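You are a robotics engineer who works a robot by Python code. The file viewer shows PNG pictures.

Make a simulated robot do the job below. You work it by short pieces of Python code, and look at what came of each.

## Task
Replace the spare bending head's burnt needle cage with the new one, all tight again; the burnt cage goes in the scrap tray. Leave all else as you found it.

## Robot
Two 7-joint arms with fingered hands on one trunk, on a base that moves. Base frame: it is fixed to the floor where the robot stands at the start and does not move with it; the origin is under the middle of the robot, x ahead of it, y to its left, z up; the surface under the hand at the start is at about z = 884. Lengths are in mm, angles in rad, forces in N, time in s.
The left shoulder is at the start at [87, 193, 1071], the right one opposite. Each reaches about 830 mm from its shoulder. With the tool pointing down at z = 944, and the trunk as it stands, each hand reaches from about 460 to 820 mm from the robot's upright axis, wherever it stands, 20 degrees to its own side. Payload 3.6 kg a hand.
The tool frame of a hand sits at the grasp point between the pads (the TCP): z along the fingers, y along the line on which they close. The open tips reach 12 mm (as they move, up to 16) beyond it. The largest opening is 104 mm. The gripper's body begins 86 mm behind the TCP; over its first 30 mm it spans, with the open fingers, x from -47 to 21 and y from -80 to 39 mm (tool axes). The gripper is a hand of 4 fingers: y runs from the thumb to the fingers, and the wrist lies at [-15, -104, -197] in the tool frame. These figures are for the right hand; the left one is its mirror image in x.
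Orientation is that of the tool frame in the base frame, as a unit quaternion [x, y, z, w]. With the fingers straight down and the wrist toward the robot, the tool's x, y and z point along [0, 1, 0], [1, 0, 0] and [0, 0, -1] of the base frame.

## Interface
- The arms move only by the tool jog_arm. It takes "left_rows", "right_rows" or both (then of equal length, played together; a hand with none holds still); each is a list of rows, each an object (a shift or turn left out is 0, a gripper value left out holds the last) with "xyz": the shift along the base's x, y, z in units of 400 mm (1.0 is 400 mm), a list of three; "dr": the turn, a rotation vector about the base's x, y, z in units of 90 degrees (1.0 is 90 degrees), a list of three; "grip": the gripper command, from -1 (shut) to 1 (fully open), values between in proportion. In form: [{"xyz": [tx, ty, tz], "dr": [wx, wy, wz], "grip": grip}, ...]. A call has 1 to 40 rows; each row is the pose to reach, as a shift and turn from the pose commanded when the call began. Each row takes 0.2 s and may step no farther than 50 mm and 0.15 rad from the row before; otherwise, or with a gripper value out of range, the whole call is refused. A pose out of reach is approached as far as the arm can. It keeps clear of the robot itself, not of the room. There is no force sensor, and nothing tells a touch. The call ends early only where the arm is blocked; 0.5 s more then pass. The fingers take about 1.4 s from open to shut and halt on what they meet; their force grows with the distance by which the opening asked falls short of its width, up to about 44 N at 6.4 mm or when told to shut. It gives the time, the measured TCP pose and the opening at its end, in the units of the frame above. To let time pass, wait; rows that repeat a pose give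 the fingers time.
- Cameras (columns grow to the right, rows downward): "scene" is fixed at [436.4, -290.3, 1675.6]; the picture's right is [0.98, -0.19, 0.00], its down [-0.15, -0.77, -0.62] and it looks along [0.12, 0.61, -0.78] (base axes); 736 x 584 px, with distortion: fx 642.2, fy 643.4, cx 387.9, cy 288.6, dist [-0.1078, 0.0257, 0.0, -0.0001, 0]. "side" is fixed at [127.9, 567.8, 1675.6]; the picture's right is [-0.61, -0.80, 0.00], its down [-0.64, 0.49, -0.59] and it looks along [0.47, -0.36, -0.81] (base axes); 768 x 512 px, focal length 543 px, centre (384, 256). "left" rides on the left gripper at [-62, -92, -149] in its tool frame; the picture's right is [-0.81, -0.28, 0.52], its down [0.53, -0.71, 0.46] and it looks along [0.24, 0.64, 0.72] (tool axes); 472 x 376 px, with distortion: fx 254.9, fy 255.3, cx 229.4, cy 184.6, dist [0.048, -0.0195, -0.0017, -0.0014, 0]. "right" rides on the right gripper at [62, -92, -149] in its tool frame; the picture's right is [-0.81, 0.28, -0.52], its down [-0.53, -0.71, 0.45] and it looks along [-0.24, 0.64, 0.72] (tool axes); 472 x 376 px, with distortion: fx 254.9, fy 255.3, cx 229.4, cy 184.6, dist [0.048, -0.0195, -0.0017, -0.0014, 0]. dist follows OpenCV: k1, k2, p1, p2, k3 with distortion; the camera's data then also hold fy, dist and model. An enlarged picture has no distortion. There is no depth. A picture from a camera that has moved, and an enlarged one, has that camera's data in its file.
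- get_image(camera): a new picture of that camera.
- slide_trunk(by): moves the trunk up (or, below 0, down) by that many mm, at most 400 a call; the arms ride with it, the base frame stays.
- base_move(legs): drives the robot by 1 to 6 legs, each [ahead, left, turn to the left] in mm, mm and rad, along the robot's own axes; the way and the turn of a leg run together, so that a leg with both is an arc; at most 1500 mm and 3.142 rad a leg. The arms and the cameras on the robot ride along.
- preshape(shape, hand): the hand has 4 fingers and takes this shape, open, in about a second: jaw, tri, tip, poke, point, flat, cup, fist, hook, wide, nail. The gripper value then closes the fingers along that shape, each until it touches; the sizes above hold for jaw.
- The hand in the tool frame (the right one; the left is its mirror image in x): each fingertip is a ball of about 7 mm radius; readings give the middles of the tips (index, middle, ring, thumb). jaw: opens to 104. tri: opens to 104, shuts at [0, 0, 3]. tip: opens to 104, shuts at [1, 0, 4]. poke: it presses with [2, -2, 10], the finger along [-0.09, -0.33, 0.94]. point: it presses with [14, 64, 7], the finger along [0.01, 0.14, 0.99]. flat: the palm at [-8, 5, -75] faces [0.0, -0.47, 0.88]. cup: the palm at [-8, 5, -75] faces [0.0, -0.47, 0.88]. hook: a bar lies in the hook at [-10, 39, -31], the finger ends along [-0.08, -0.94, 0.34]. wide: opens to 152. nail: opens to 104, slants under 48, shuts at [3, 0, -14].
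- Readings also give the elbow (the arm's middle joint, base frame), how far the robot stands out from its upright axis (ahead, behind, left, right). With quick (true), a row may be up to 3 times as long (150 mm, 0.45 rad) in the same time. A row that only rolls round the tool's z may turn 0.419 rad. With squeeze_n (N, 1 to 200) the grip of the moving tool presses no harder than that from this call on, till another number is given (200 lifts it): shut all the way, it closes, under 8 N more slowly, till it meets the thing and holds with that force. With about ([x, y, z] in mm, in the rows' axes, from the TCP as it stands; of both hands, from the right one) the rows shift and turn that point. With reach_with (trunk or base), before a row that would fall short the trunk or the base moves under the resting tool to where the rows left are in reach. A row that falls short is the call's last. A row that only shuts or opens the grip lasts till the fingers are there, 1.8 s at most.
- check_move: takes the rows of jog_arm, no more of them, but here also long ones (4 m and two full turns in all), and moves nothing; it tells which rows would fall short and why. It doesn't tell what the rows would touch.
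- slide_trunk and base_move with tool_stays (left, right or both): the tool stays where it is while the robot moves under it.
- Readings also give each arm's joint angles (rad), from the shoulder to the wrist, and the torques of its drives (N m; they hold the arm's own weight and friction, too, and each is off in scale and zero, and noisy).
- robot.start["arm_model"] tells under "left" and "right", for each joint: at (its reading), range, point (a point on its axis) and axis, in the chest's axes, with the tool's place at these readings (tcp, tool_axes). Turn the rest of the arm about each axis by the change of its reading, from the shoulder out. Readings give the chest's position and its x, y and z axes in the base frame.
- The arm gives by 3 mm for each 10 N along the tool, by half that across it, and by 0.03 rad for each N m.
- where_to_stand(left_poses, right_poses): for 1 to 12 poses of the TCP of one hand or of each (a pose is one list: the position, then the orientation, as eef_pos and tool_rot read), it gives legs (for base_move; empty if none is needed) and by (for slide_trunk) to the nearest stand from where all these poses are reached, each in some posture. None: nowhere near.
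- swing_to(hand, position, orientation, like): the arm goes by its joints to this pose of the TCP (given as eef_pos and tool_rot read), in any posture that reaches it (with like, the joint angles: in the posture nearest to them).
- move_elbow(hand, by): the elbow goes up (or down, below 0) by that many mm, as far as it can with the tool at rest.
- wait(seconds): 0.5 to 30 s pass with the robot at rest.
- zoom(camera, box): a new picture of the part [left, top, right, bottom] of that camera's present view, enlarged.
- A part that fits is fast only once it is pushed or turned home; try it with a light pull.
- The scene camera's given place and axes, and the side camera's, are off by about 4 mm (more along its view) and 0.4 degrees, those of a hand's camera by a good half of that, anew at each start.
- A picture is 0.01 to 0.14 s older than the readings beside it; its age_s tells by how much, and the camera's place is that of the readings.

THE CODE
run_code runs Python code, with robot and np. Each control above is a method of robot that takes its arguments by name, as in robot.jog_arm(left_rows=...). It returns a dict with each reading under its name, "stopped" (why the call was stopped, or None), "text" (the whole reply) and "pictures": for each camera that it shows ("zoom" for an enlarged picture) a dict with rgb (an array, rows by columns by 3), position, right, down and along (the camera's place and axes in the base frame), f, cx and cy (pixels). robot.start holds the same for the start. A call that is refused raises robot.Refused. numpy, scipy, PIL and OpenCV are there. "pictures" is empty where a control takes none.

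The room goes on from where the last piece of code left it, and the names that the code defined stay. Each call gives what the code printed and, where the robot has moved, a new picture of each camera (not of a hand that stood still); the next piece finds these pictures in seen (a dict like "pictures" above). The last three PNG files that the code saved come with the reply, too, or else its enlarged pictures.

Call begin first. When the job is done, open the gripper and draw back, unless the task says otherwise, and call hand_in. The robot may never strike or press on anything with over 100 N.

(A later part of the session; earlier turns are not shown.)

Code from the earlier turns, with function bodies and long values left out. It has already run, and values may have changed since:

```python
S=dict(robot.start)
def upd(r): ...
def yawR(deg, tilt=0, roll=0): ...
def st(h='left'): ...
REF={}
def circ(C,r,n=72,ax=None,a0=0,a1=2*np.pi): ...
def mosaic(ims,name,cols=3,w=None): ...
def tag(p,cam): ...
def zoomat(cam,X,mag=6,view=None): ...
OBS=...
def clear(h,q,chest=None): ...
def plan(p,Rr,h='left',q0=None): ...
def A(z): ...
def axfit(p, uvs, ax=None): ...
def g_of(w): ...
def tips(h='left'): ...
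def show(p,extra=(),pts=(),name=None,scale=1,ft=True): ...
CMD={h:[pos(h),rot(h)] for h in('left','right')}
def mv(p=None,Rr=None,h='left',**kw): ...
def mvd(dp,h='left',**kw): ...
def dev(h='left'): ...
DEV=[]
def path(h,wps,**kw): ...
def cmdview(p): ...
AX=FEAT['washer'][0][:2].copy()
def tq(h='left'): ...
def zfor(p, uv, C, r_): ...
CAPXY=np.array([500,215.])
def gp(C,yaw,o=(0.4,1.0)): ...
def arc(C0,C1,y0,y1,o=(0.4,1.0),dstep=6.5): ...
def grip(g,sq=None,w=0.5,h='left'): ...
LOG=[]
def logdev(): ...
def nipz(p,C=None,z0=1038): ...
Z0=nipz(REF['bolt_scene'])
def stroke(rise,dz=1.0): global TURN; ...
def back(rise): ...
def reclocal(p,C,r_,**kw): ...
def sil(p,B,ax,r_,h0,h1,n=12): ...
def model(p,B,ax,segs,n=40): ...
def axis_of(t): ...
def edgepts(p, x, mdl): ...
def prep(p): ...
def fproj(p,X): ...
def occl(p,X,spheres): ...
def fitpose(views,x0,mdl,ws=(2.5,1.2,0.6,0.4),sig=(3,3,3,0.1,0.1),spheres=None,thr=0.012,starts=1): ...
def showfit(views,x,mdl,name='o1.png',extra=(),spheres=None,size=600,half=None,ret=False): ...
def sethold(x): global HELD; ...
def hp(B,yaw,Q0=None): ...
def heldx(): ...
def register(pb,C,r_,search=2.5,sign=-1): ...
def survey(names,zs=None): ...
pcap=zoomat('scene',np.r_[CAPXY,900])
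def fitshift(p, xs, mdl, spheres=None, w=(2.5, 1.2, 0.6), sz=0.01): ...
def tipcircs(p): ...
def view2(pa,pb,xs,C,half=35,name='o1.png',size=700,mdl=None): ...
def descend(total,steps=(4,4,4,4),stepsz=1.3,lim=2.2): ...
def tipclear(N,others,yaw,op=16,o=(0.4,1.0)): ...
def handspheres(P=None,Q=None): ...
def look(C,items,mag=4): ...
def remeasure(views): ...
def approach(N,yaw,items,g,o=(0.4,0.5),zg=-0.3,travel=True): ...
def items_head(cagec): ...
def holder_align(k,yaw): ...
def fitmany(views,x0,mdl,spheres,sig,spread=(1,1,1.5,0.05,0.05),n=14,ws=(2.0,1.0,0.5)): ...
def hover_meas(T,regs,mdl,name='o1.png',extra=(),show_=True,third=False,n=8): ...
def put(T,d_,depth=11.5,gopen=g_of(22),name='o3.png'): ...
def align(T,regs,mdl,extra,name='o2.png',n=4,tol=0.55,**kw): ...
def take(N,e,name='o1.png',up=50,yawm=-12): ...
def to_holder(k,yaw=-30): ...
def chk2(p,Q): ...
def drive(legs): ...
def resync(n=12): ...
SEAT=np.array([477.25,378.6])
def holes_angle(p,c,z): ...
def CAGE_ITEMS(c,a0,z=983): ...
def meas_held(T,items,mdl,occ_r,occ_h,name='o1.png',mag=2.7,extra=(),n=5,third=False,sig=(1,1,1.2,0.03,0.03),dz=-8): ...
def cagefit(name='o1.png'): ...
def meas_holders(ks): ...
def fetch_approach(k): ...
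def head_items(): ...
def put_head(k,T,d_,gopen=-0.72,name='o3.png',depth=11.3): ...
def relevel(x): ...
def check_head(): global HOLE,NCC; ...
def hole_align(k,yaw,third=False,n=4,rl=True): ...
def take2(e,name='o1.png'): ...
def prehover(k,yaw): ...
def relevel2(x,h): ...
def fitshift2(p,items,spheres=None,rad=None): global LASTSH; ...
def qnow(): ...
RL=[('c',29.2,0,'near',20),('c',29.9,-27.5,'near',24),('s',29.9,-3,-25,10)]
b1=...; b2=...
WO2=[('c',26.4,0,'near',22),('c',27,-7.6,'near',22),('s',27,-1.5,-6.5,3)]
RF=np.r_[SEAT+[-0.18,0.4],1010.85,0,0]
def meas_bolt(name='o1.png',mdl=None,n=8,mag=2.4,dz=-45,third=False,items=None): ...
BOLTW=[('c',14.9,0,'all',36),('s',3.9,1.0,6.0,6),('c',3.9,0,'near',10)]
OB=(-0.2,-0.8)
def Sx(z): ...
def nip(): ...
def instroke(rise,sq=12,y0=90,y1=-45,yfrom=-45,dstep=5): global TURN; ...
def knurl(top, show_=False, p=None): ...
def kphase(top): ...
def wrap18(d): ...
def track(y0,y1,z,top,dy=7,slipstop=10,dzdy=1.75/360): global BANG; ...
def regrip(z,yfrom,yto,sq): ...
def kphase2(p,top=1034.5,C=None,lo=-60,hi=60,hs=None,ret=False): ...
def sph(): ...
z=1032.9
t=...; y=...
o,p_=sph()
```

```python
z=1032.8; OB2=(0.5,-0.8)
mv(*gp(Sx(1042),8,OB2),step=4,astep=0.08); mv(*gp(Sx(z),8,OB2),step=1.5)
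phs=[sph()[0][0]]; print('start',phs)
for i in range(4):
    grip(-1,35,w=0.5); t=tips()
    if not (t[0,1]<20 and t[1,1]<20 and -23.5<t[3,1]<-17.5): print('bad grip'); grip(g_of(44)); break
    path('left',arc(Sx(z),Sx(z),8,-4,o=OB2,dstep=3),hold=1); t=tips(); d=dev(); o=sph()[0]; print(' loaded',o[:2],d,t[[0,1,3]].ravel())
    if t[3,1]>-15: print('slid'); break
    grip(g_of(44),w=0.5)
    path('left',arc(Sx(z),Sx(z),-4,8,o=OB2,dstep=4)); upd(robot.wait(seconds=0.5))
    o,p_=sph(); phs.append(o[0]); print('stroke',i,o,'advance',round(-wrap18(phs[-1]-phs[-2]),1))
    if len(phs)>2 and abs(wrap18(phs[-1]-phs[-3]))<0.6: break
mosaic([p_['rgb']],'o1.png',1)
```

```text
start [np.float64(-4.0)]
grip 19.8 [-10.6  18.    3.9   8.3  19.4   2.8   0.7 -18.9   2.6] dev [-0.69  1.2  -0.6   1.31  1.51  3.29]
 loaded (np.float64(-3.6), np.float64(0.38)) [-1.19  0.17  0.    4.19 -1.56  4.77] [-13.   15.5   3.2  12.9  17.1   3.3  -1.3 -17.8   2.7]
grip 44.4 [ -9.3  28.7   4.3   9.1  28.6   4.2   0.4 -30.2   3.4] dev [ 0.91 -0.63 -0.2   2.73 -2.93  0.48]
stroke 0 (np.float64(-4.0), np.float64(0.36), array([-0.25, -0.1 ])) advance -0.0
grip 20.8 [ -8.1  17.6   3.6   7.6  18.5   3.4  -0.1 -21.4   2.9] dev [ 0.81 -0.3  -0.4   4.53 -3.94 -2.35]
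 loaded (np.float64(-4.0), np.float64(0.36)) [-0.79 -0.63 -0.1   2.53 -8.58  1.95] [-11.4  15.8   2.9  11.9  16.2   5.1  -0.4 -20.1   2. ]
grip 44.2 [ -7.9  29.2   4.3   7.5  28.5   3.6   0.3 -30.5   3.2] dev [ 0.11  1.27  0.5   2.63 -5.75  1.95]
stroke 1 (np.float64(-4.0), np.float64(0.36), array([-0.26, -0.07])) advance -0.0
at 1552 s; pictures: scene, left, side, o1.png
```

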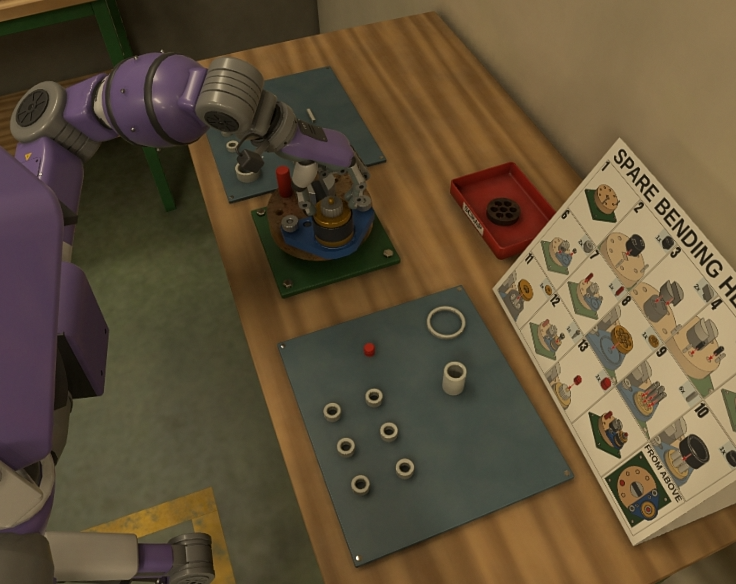

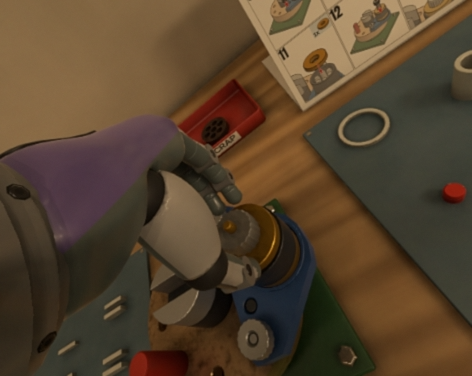

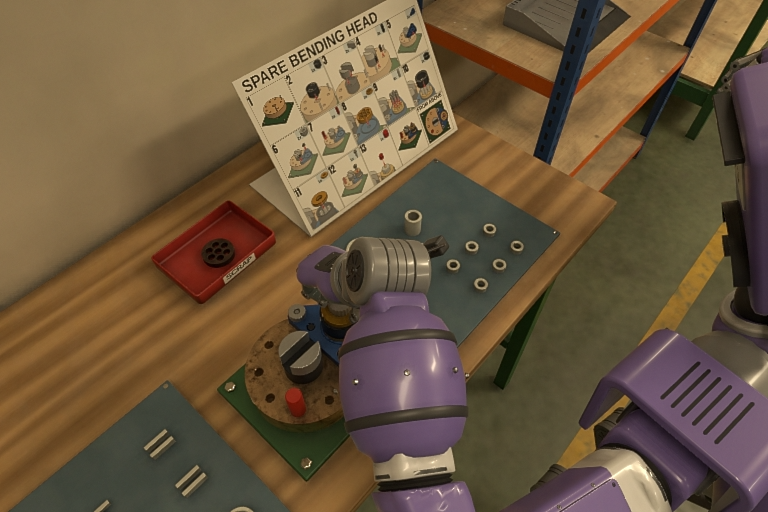

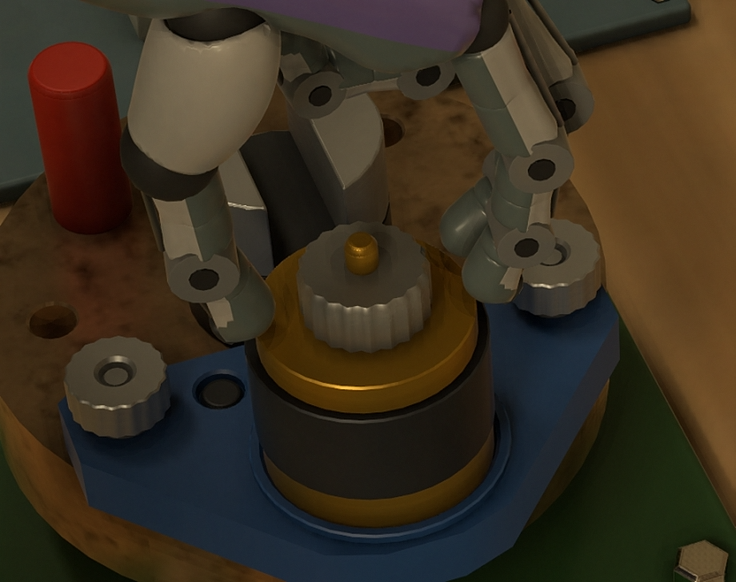

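```python
z=1032.9
for rep in range(2):
    path('left',[gp(Sx(z),15,OB)],step=1,astep=0.05); print('free',dev())
    grip(-1,27,w=0.8); t=tips(); y=15
    if not (t[0,1]<20 and t[1,1]<20 and -23.5<t[3,1]<-17.5): print('bad grip'); grip(g_of(44)); break
    for i in range(5):
        y-=3; path('left',[gp(Sx(z),y,OB)],astep=0.04); upd(robot.wait(seconds=0.5))
        o,p_=sph(); t=tips(); d=dev(); print(y,o[:2],'dev',d,t[[0,1,3]].ravel())
        if np.hypot(*d[:2])>3.6 or t[3,2]<0.8 or t[3,1]>-18 or abs(t[3,0])>5.5 or t[0,0]<-14.5 or d[2]>2.5: print('stop'); break
    if t[3,1]>-15: print('slid'); break
    grip(g_of(44),w=0.5); o,p_=sph(); print('released',o)
mosaic([p_['rgb']],'o1.png',1)
```

```text
free [ 0.35  0.21  0.4   3.17 -2.43 -5.2 ]
grip 21.3 [ -9.5  18.9   3.7   8.5  18.9   4.   -1.1 -19.8   3. ] dev [-0.25  0.61  0.1   5.98 -2.07 -3.61]
12 (np.float64(-4.1), np.float64(0.36)) dev [-0.57  1.35  0.    1.26  1.55  5.94] [ -9.5  18.9   3.7   8.5  18.9   4.   -2.4 -20.    2.2]
9 (np.float64(-4.0), np.float64(0.36)) dev [-0.79  1.39  0.    1.3   1.52  7.09] [ -9.   19.5   4.    9.   18.2   4.8  -3.3 -20.2   3.1]
6 (np.float64(-4.1), np.float64(0.36)) dev [ 0.4   1.03 -0.6   4.46 -4.02  9.97] [ -9.   19.5   4.    9.   16.9   4.4  -1.2 -20.9   1.9]
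3 (np.float64(-4.0), np.float64(0.36)) dev [ 0.58  1.47 -0.7   4.42 -6.96  7.03] [ -8.5  19.2   4.2   9.   16.9   4.4  -1.2 -20.9   1.9]
0 (np.float64(-4.0), np.float64(0.36)) dev [ 0.47  2.71 -0.4   1.41 -4.24 11.32] [ -8.5  19.2   4.2   9.   16.9   4.4  -1.6 -19.7   2.6]
grip 43.9 [ -9.   28.7   4.1   9.1  28.9   4.7   0.  -29.7   3.1] dev [-0.53  1.51 -0.8   0.   -2.83  0.  ]
released (np.float64(-3.9), np.float64(0.36), array([-0.26, -0.07]))
free [ 0.65 -0.29  1.2  -2.44 -3.17 -0.81]
grip 20.7 [ -8.4  19.5   3.7   8.1  18.8   4.   -1.5 -19.3   3.2] dev [ 0.55  0.21  0.9   0.37 -2.8   2.  ]
12 (np.float64(-4.0), np.float64(0.36)) dev [-0.37  1.85  0.2   4.07  1.85  1.57] [ -8.4  19.5   3.7   8.1  18.8   4.   -1.6 -19.8   2.8]
9 (np.float64(-4.0), np.float64(0.36)) dev [-0.89  0.89 -1.1   6.08 -5.19  9.91] [ -8.4  19.5   3.7   7.8  17.1   3.7  -0.6 -19.9   4. ]
6 (np.float64(-4.1), np.float64(0.36)) dev [ 0.6   2.03 -0.1   1.64 -4.17  9.97] [ -8.4  19.5   3.7   9.3  16.7   4.2  -0.6 -19.9   4. ]
3 (np.float64(-4.0), np.float64(0.36)) dev [0.68 1.57 0.   8.49 0.22 5.66] [ -8.4  19.5   3.7   9.5  16.4   4.   -0.6 -20.2   2.6]
0 (np.float64(-4.0), np.float64(0.36)) dev [ 0.57  2.01 -0.1   1.41 -4.24 11.32] [ -8.4  19.5   3.7   9.5  16.4   4.   -0.6 -20.2   2.6]
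grip 43.4 [ -8.3  28.6   4.    9.6  28.8   3.6   0.5 -30.3   2.6] dev [-0.03  1.51 -0.4  -1.41 -1.41  1.41]
released (np.float64(-4.0), np.float64(0.37), array([-0.26, -0.1 ]))
at 1575 s; pictures: scene, left, side, o1.png
```

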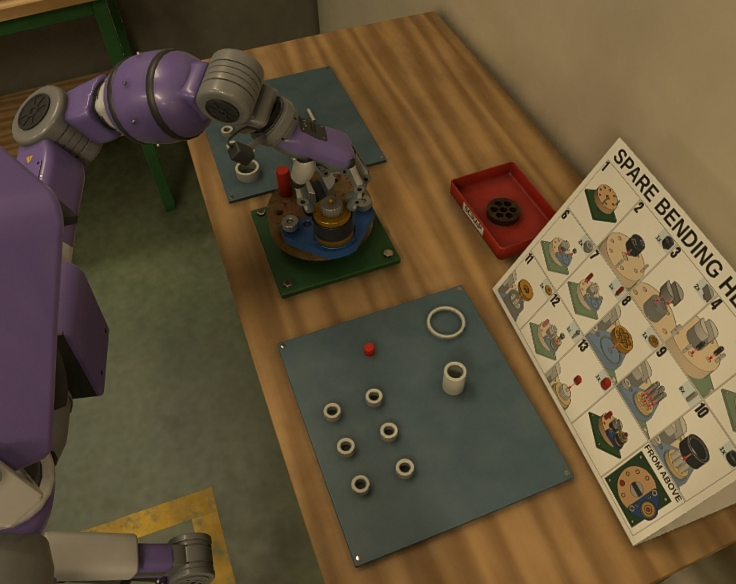

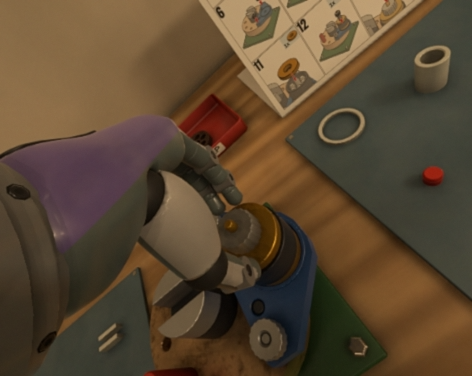

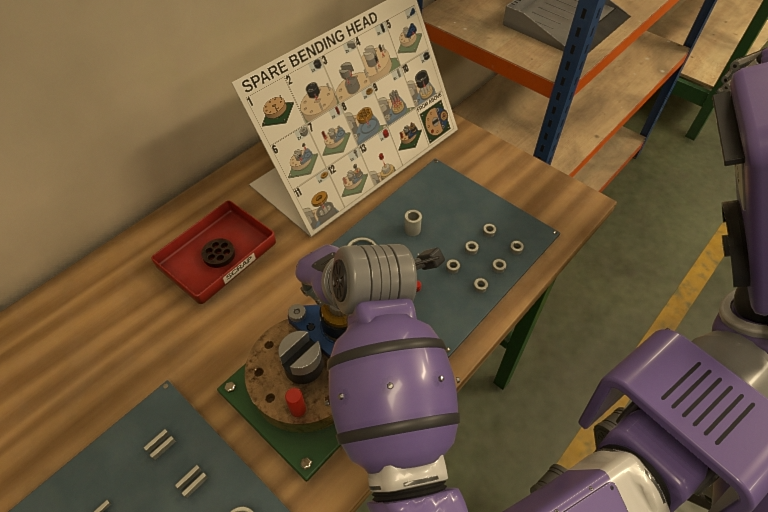

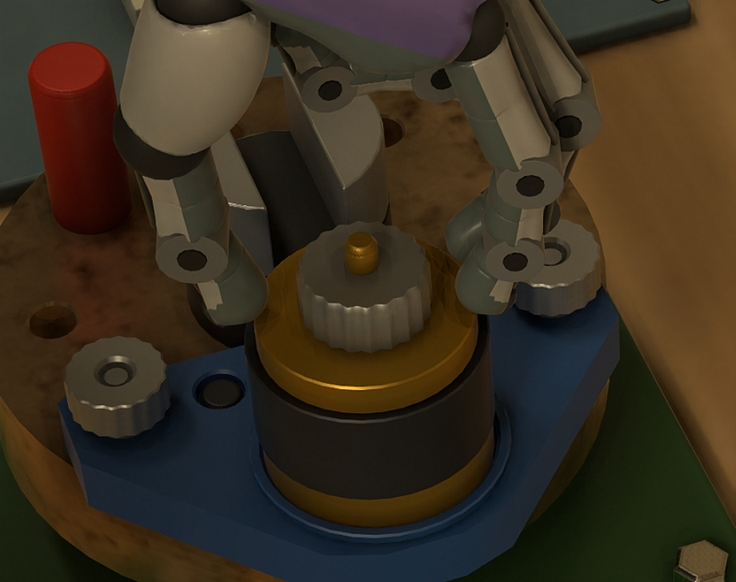

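```python
mvd((0,0,20),step=4); mvd((0,0,40),step=15); upd(robot.wait(seconds=0.5))
pa=zoomat('scene',A(1020)); Cc=np.r_[CAPXY,895]; pca=zoomat('scene',Cc)
mv((560,110,1090),yawR(-15),step=25); upd(robot.wait(seconds=0.5)); ps=zoomat('side',A(1020))
for nm,vs,C in(('start',[b1,b2],AX),('now',[pa,ps],SEAT)):
    r_=fitmany(vs,np.r_[C,1034.5,0,0],BOLTW,None,(1,1,1,0.001,0.001),spread=(.4,.4,.4,0,0),n=6)[0]; print(nm,'bolt',r_[1][:3],r_[2]); BT=r_[1].copy()
    r_=fitmany(vs,np.r_[C,1019.1,0,0],WO2,None,(1,1,1,0.001,0.001),spread=(.4,.4,.4,0,0),n=6)[0]; print(nm,'washer',r_[1][:3],r_[2]); WT=r_[1].copy()
ims=showfit([b2,ps],BT,BOLTW,size=500,half=34,ret=True)+showfit([pca],np.r_[CAPXY,901,0,0],[('c',8,0,'all',24),('c',8,-13,'near',12)],size=500,half=18,ret=True); mosaic(ims,'o1.png',3)
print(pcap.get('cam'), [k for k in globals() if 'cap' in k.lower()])
```

```text
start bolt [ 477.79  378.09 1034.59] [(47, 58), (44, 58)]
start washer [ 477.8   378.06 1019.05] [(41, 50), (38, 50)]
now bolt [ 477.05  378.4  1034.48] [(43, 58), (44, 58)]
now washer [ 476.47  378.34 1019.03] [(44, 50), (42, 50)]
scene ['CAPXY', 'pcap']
at 1581 s; pictures: scene, left, side, o1.png
```

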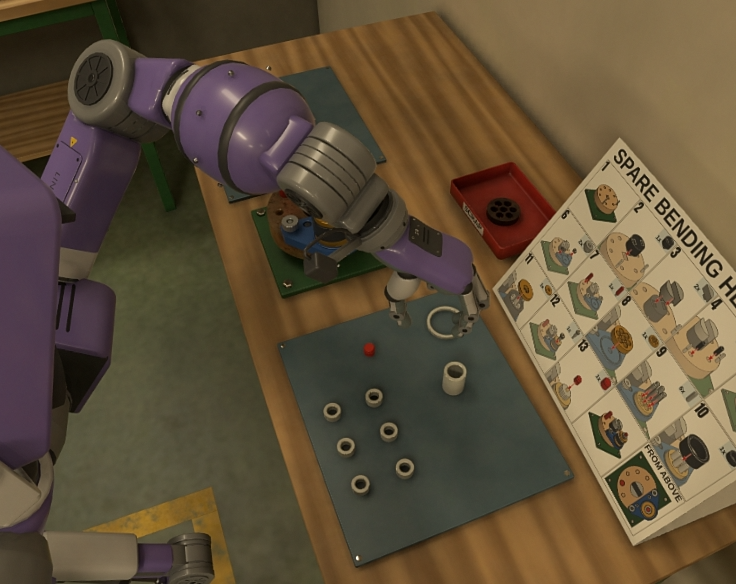

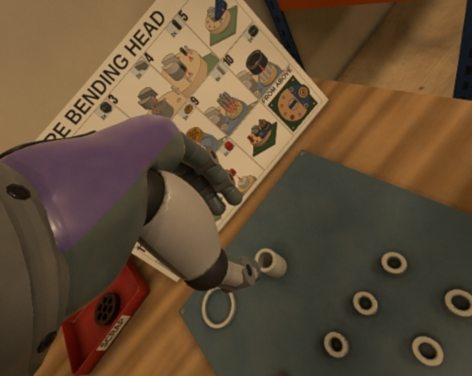

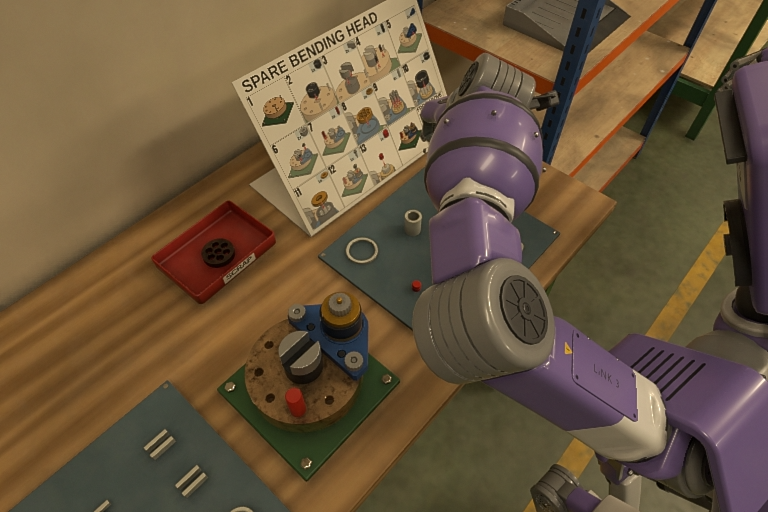

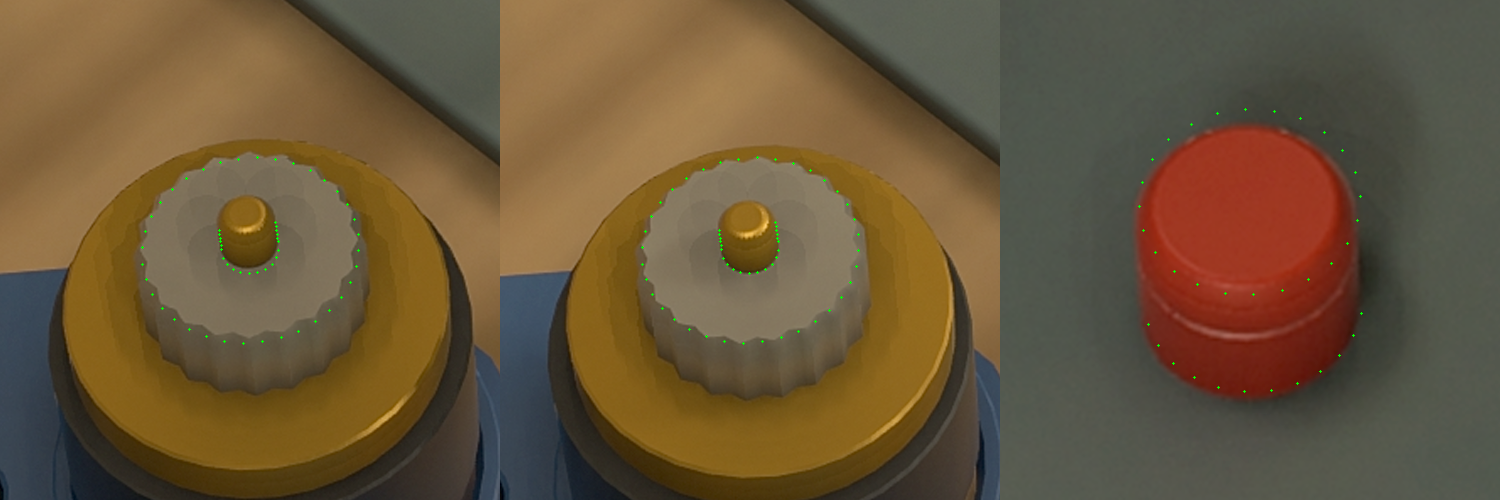

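```python
pcs=zoomat('side',Cc)
CAPM=[('c',6.6,0,'all',20),('c',7.8,-1.3,'far',14),('s',8,-3,-11,6),('c',7.9,-12.7,'near',14)]
r_=fitmany([pca,pcs],np.r_[CAPXY,901,0,0],CAPM,None,(1,1,1,0.001,0.001),spread=(.5,.5,.5,0,0),n=8)[0]; CX=r_[1].copy(); print('cap on mat',CX,r_[2])
h1=dict(REF['scene_head']); h2=dict(REF['side_head'])
if 'cam' not in h1: h1=tag(h1,'scene'); h2=tag(h2,'side')
r_=fitmany([h1,h2],np.r_[AX,1048.5,0,0],CAPM,None,(1,1,1.5,0.001,0.001),spread=(.5,.5,.8,0,0),n=10)[0]; C0_=r_[1].copy(); print('cap at start',C0_,r_[2])
ims=showfit([pca,pcs],CX,CAPM,size=450,half=16,ret=True)+showfit([h1,h2],C0_,CAPM,size=450,half=20,ret=True); mosaic(ims,'o1.png',4)
for yw in(0,-15,-30): print(yw,plan(*gp(np.r_[CX[:2],900.8],yw,(0,0))))
```

```text
cap on mat [499.54 214.08 901.45  -0.    -0.  ] [(51, 60), (52, 60)]
cap at start [ 477.57  378.22 1048.7    -0.     -0.  ] [(39, 60), (50, 60)]
0 {'err': np.float64(0.0), 'margin': np.float64(0.26), 'clear': (np.float64(71.8), 'table', 12)}
-15 {'err': np.float64(0.0), 'margin': np.float64(0.31), 'clear': (np.float64(64.0), 'roller', 6)}
-30 {'err': np.float64(0.0), 'margin': np.float64(0.38), 'clear': (np.float64(43.0), 'roller', 7)}
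at 1581 s; pictures: o1.png
```

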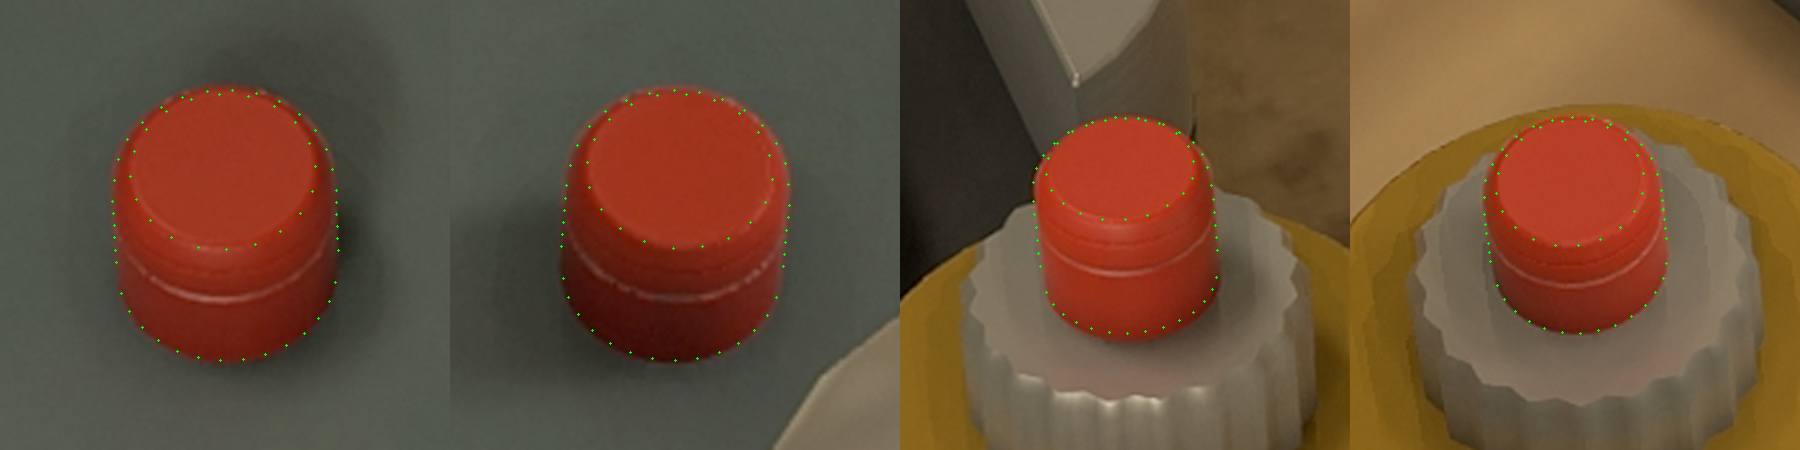

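```python
OBS['roller']=[477,378,31,1020]; OBS['bolt']=[477,378,16,1046]
grip(g_of(32),12,w=0)
CC_=np.r_[CX[:2],901.5]; o_=(0.3,1.2)
path('left',[gp(np.r_[CC_[:2],1070],0,o_)+(25,),gp(CC_+[0,0,60],0,o_)+(20,)]); c=clear('left',qnow()); print(c); assert c[0]>70
path('left',[gp(CC_+[0,0,25],0,o_)+(8,)]); mv(*gp(CC_+[0,0,16],0,o_),step=2); print(clear('left',qnow()))
citems=[(CX,CAPM)]
FSRAD=2.5
pa,pb,e=look(CX[:3],citems,mag=4)
mv(*gp(CC_+[0,0,6]-0.7*e,0,o_),step=2); mv(*gp(CC_-0.7*e,0,o_),step=1.2); print(clear('left',qnow()))
pa,pb,e2=look(CX[:3],citems,mag=4); ee=e2-0.7*e; print(ee)
view2(pa,pb,[CX],CX[:3],half=36,size=600,mdl=CAPM)
```

```text
grip 29.4 [ -8.5  22.4   4.6   9.   21.6   3.5   0.1 -22.2   3.7] dev [-1.3  2.  -0.4  0.   0.  -2. ]
(np.float64(92.6), 'roller', 12)
(np.float64(80.8), 'roller', 11)
hand off its command by [-1.2   1.05] 0.213 53 dev [-1.04 -0.38  0.9 ]
(np.float64(72.3), 'table', 12)
hand off its command by [-1.65  1.4 ] 0.214 60 dev [ 0.22  0.26 -0.4 ]
[-0.81  0.67  0.  ]
at 1591 s; pictures: scene, left, side, o1.png
```

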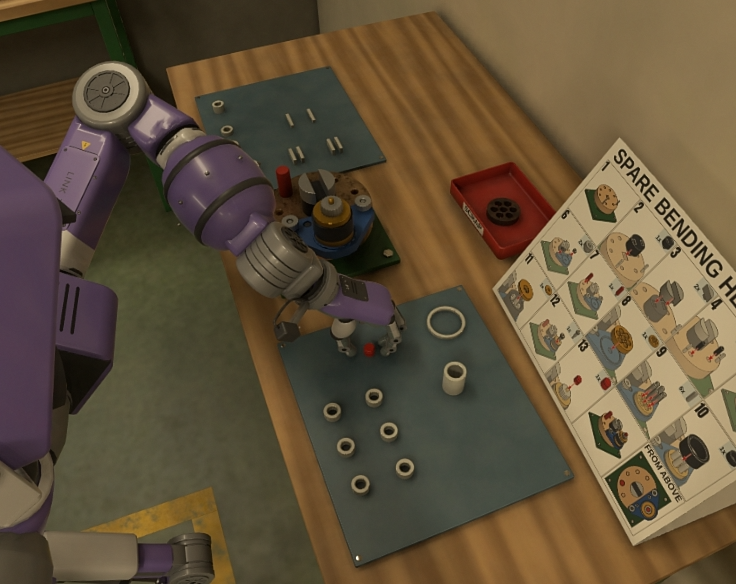

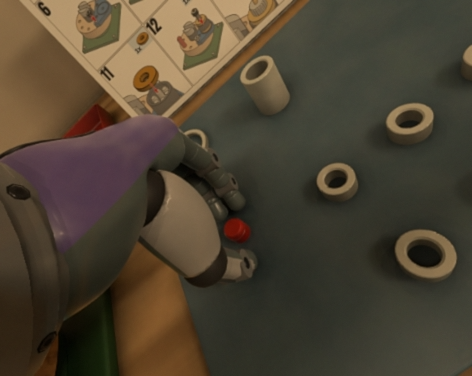

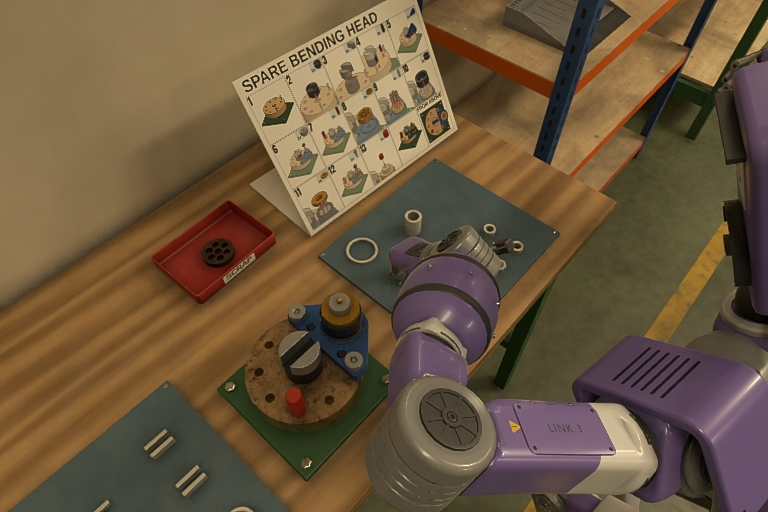

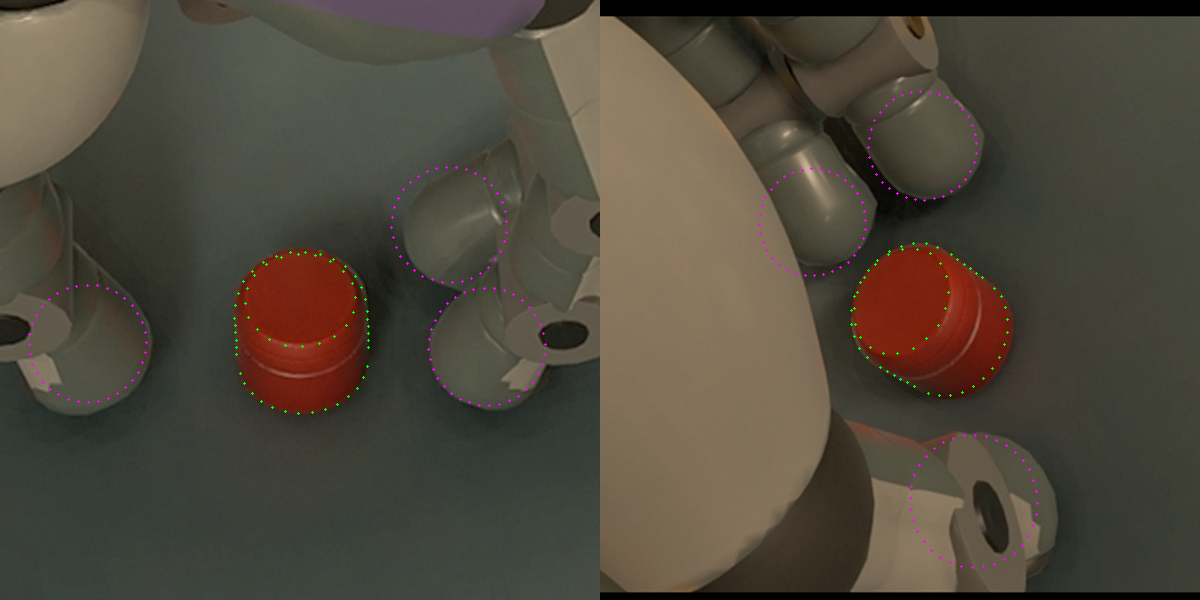

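```python
mvd((1.1,-0.4,0))
grip(-1,12,w=1.0)
mvd((0,0,12),step=2); t=tips(); print(dev()[:3],t[[0,1,3]].ravel())
upd(robot.wait(seconds=0.5))
P,Q=CMD['left']; x0=np.r_[P+Q.apply([0.3,0.6,0]),0,0]
pa=zoomat('scene',x0[:3]-[0,0,6]); pb=cmdview(zoomat('left',x0[:3]-[0,0,6],5)); hs=handspheres()
_,x,q=fitmany([pa,pb],x0,CAPM,hs,(1.5,1.5,1.2,0.05,0.05),spread=(.7,.7,.7,.03,.03),n=10)[0]; print('in hand',q,x-x0,np.round(x[3:],3).tolist(),'w',S['left_width'])
showfit([pa,pb],x,CAPM,spheres=hs,size=600,half=28,name='o1.png')
```

```text
grip 7.0 [ -9.    7.7   4.    8.6  10.1   2.9  -0.1 -11.7   3. ] dev [-0.88 -0.64 -0.2   2.83  2.83  0.  ]
[-2.88  4.06 -0.4 ] [ -9.    7.7   4.    8.6  10.1   2.9  -0.1 -11.7   3. ]
in hand [(20, 34), (26, 32)] [-1.85 -1.17  3.56  0.07 -0.02] [0.066, -0.019] w 7.0
at 1597 s; pictures: scene, left, side, o1.png
```

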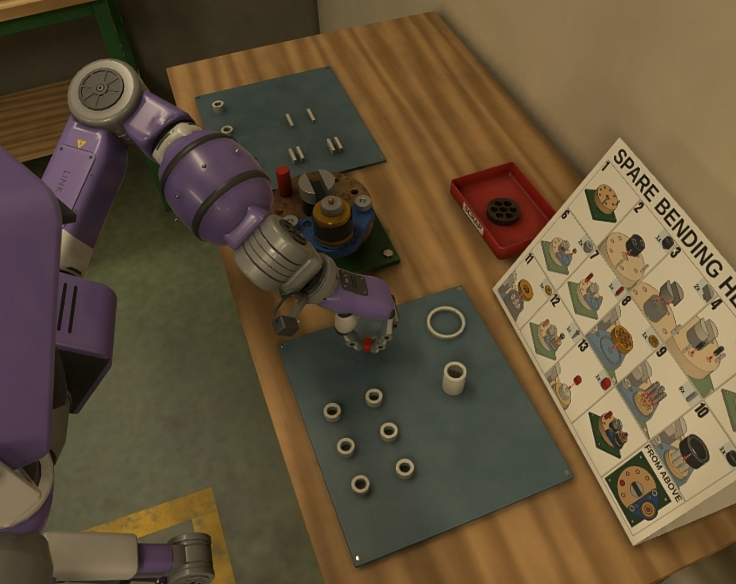

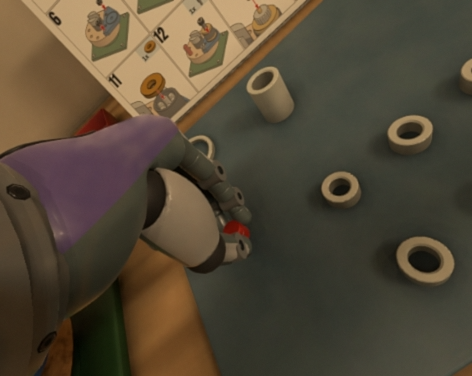

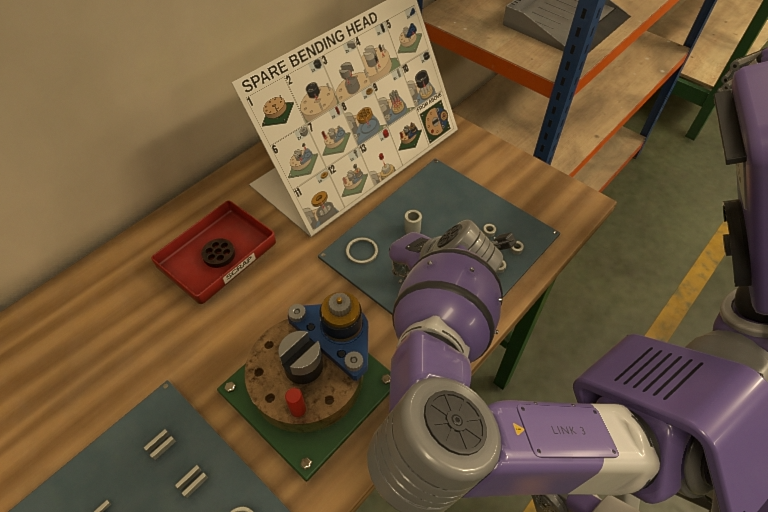

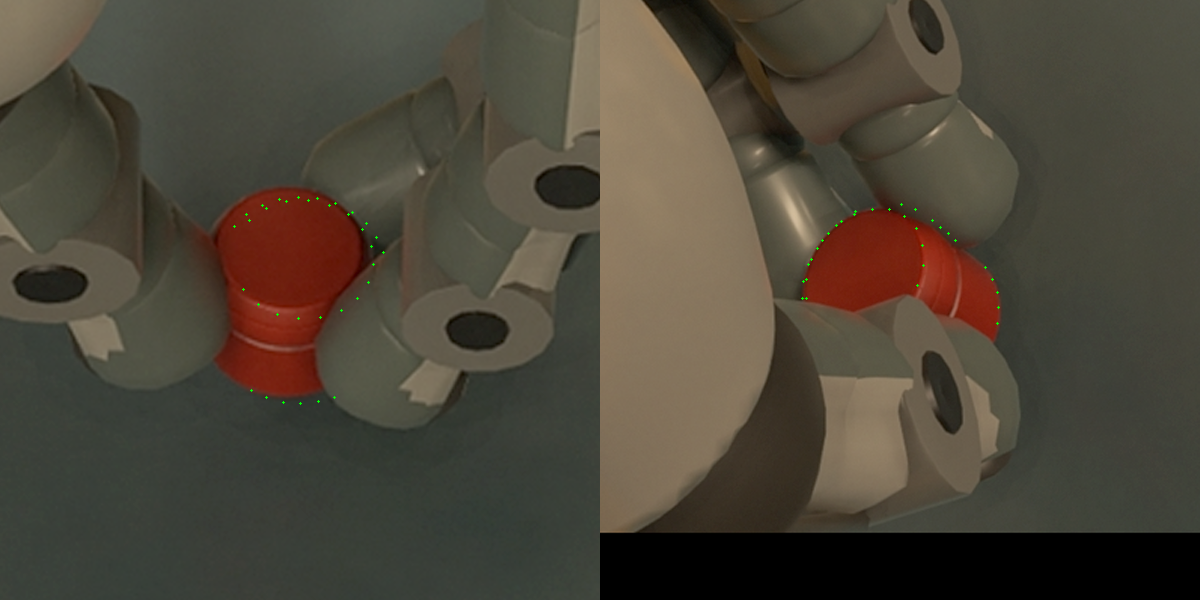

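```python
sethold(np.r_[x0[:3],0,0])
TC_=np.r_[BT[:2],1048.5]
P=CMD['left'][0]
path('left',[(np.r_[P[:2],950],None,12),(np.r_[P[:2],1100],None,22),hp(TC_+[0,0,52],0)+(20,),hp(TC_+[0,0,28],0)+(6,)]); mv(*hp(TC_+[0,0,20],0),step=2); st(); print(dev())
NIP=[('c',14.9,0,'all',36),('s',3.9,1.0,6.0,6),('c',3.9,0,'near',10)]
bitems=[(BT,NIP),(WT,WO2),(RF,RL)]
def meas_cap(name='o1.png',n=10,mag=3.6,dz=-14,third=False,sig=(1,1,1.2,0.04,0.04)):
    upd(robot.wait(seconds=0.5))
    x0=heldx(); C=x0[:3]+[0,0,dz]
    pa=zoomat('scene',C); pb=cmdview(zoomat('left',C,mag)); hs=handspheres()
    occ=[(x0[:3]-[0,0,h_],9.5) for h_ in(3,7,11)]
    sh,s_,n_=fitshift2(pb,bitems,hs+occ); pb['position']=pb['position']-sh
    vs=[pa,pb]+([zoomat('side',C)] if third else []); hs=[(c-sh,r_) for c,r_ in hs]
    _,x,q=fitmany(vs,np.r_[x0[:3]-sh,x0[3:]],CAPM,hs,sig,spread=(.7,.7,.8,.025,.025),n=n)[0]
    bot=x[:3]-13.5*axis_of(x[3:])
    print('hand off',-sh[:2],round(s_,2),n_,'fit',q,'top-target',x[:3]-TC_,'bottom',bot[:2]-TC_[:2],'tilt',np.round(x[3:],3).tolist(),'vs held',x[:3]+sh-x0[:3])
    showfit(vs,x,CAPM,spheres=hs,size=700,half=27,extra=[circ(BT[:3],14.9),circ(BT[:3],3.9)],name=name)
    return x,np.r_[bot[:2]-TC_[:2],x[2]-TC_[2]]
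FSRAD=2.6
x,d_=meas_cap()
```

```text
held at [0.3 0.6 0. ] axis [0.0, 0.0, -1.0]
left t 1602.8 pos [ 476.6  377.9 1069.1] yaw 0.0 zax [-0.003, 0.003, -1.0] w 6.4 q [ 0.34  1.79  0.79  1.87  1.66 -1.41  0.45]
[ 0.15 -0.2   0.6   2.83  2.83  0.  ]
hand off [-1.    2.15] 0.31 121 fit [(21, 30), (22, 26)] top-target [-1.61  1.87 21.18] bottom [-2.19  2.16] tilt [0.043, -0.021] vs held [-0.61 -0.28  1.18]
at 1603 s; pictures: scene, left, side, o1.png
```

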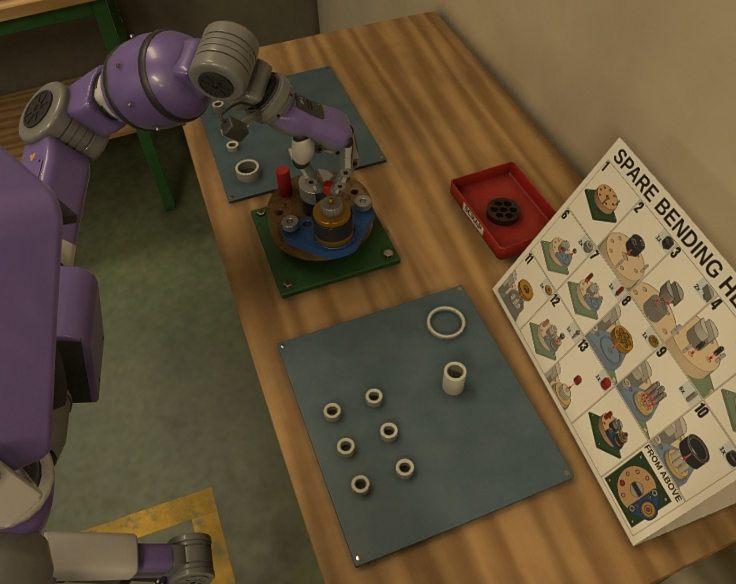

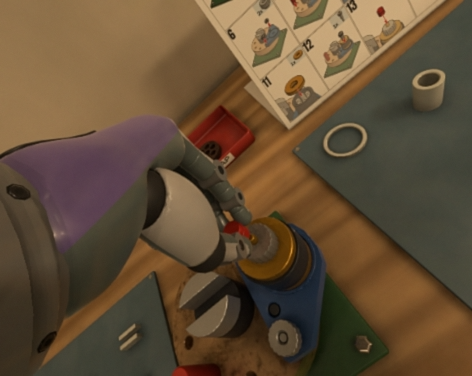

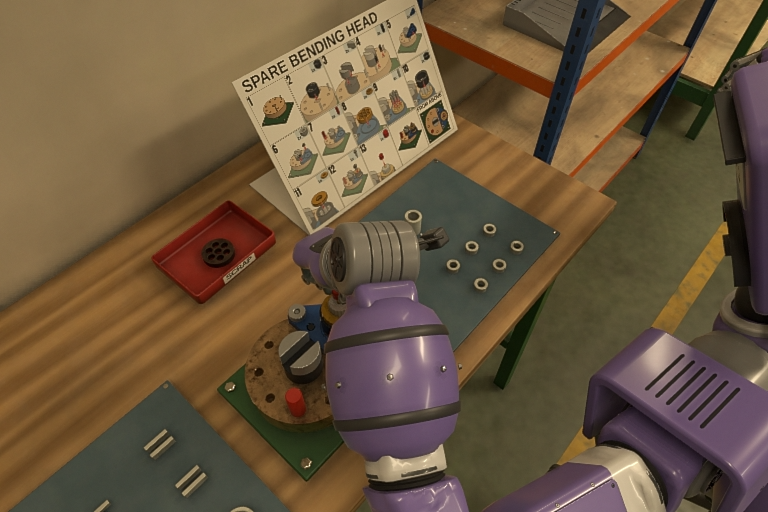

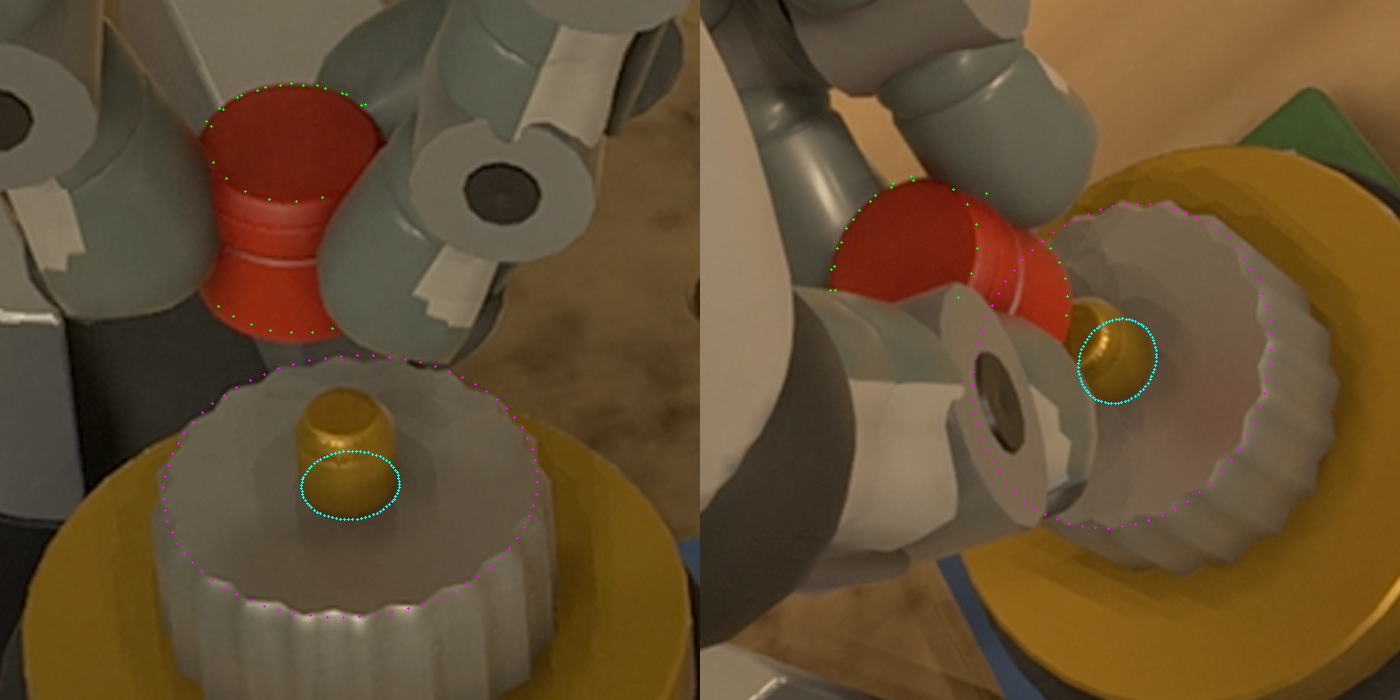

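```python
CAPM=[('c',6.6,0,'all',28),('c',7.8,-1.3,'far',18),('s',8,-3,-12,8),('c',7.7,-13.4,'near',22)]
for nm,vs,x00 in(('mat',[pca,pcs],CX),('start',[h1,h2],C0_)):
    r_=fitmany(vs,x00,CAPM,None,(1,1,1,0.001,0.001),spread=(.4,.4,.4,0,0),n=5)[0]; print(nm,r_[1][:3],r_[2])
sethold(np.r_[x[:3]+LASTSH,0,0])
for i in range(4):
    mvd((-0.75*d_[0],-0.75*d_[1],-max(0,min(4,d_[2]-12.5))),step=1)
    x,d_=meas_cap(sig=(1,1,1.2,0.025,0.025))
    if np.hypot(*d_[:2])<0.5 and d_[2]<13.5: break
print(dev(),tips()[[0,1,3]].ravel())
```

```text
mat [499.54 214.11 901.57] [(71, 84), (71, 84)]
start [ 477.6   378.13 1048.71] [(55, 84), (71, 84)]
held at [ 0.02 -0.01 -1.18] axis [0.0, 0.0, -1.0]
hand off [-1.1  2.2] 0.32 109 fit [(35, 45), (31, 40)] top-target [-0.29  0.25 17.41] bottom [-0.67  0.46] tilt [0.028, -0.015] vs held [-0.22 -0.05  0.24]
hand off [-1.15  2.65] 0.32 95 fit [(32, 44), (26, 38)] top-target [ 0.46  0.22 12.95] bottom [-0.    0.58] tilt [0.034, -0.027] vs held [ 0.08 -0.19 -0.23]
hand off [-1.1   2.15] 0.32 98 fit [(33, 44), (27, 35)] top-target [ 0.17 -0.83 12.87] bottom [-0.42 -0.47] tilt [0.043, -0.026] vs held [-0.26 -0.3   0.15]
hand off [-1.05  1.85] 0.32 98 fit [(36, 47), (28, 37)] top-target [ 0.17 -0.93 12.93] bottom [-0.21 -0.53] tilt [0.029, -0.03] vs held [-0.62 -0.46  0.57]
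[-1.11  0.75 -0.48  2.83  2.83  0.  ] [ -9.    7.7   4.    7.8  10.1   4.4  -1.1 -12.8   2.7]
at 1609 s; pictures: scene, left, side, o1.png
```

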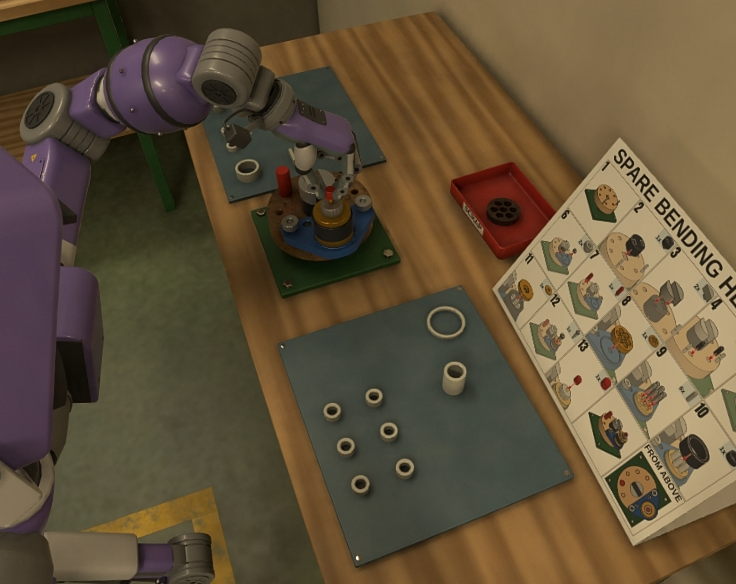

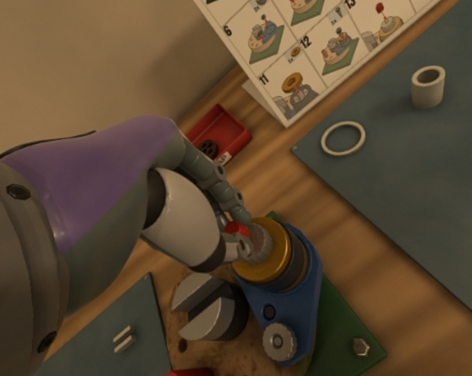

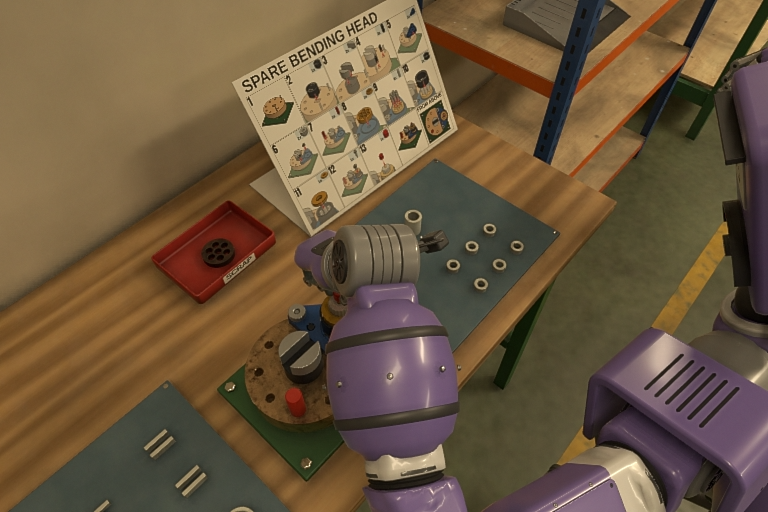

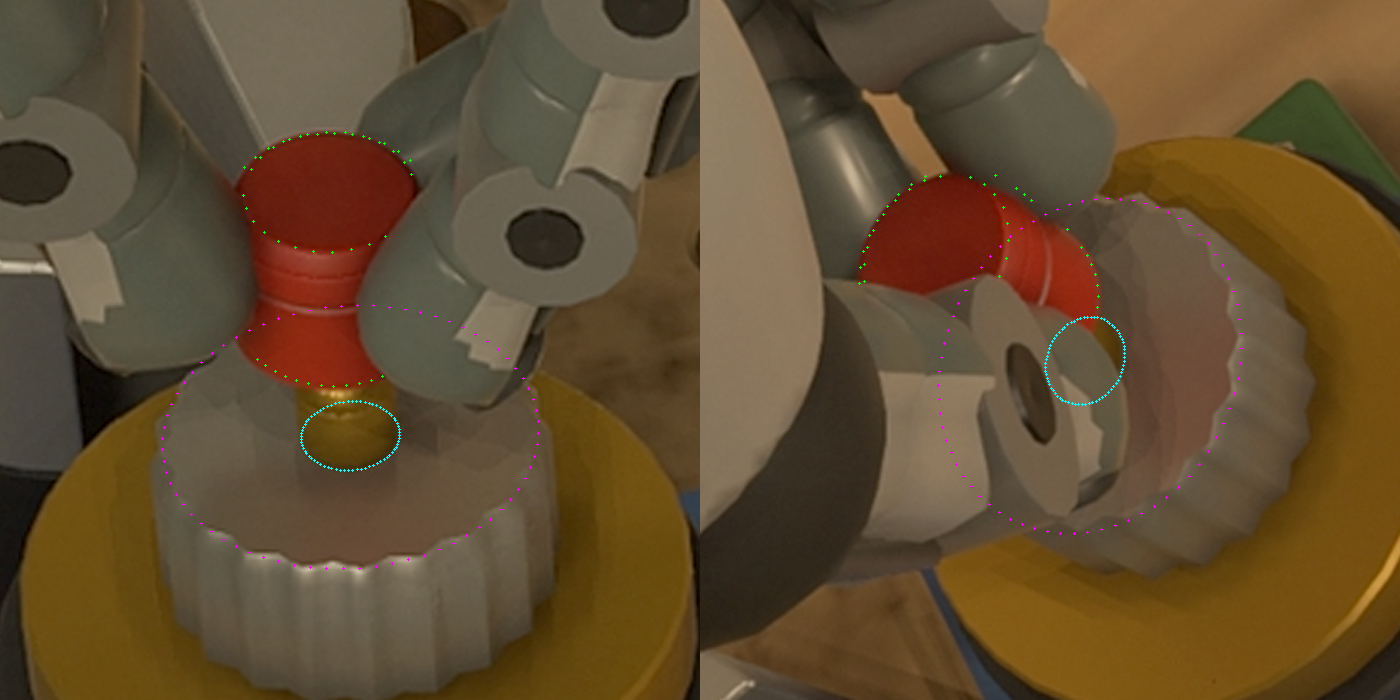

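```python
xs=x.copy(); xs[3:]=[0.028,-0.022]
relevel2(xs,13.5)
mvd((0.1,0.4,0))
x,d_=meas_cap(sig=(1,1,1.2,0.025,0.025))
assert np.hypot(*d_[:2])<1.3
mvd((-0.6*d_[0],-0.6*d_[1],-2),step=1)
mvd((0,0,-4),step=0.8); print(dev(),tips()[[0,1,3]].ravel())
x,d_=meas_cap(sig=(1,1,1.2,0.025,0.025),dz=-10,name='o2.png')
```

```text
held at [-0.43 -0.63 -1.75] axis [-0.022, 0.028, -0.999]
hand off [-0.65  1.95] 0.32 103 fit [(33, 45), (26, 36)] top-target [ 0.47 -0.07 12.78] bottom [0.28 0.12] tilt [0.014, -0.014] vs held [ 0.17  0.07 -0.15]
[-0.51  2.27  0.21  3.64 -1.75 -2.76] [ -9.    7.7   4.    7.8  10.1   4.4  -0.3 -12.7   3.1]
hand off [-0.2   2.75] 0.32 93 fit [(35, 46), (33, 42)] top-target [0.91 0.54 7.3 ] bottom [0.44 0.76] tilt [0.035, -0.016] vs held [ 0.33 -0.06  0.37]
at 1613 s; pictures: scene, left, side, o1.png, o2.png
```

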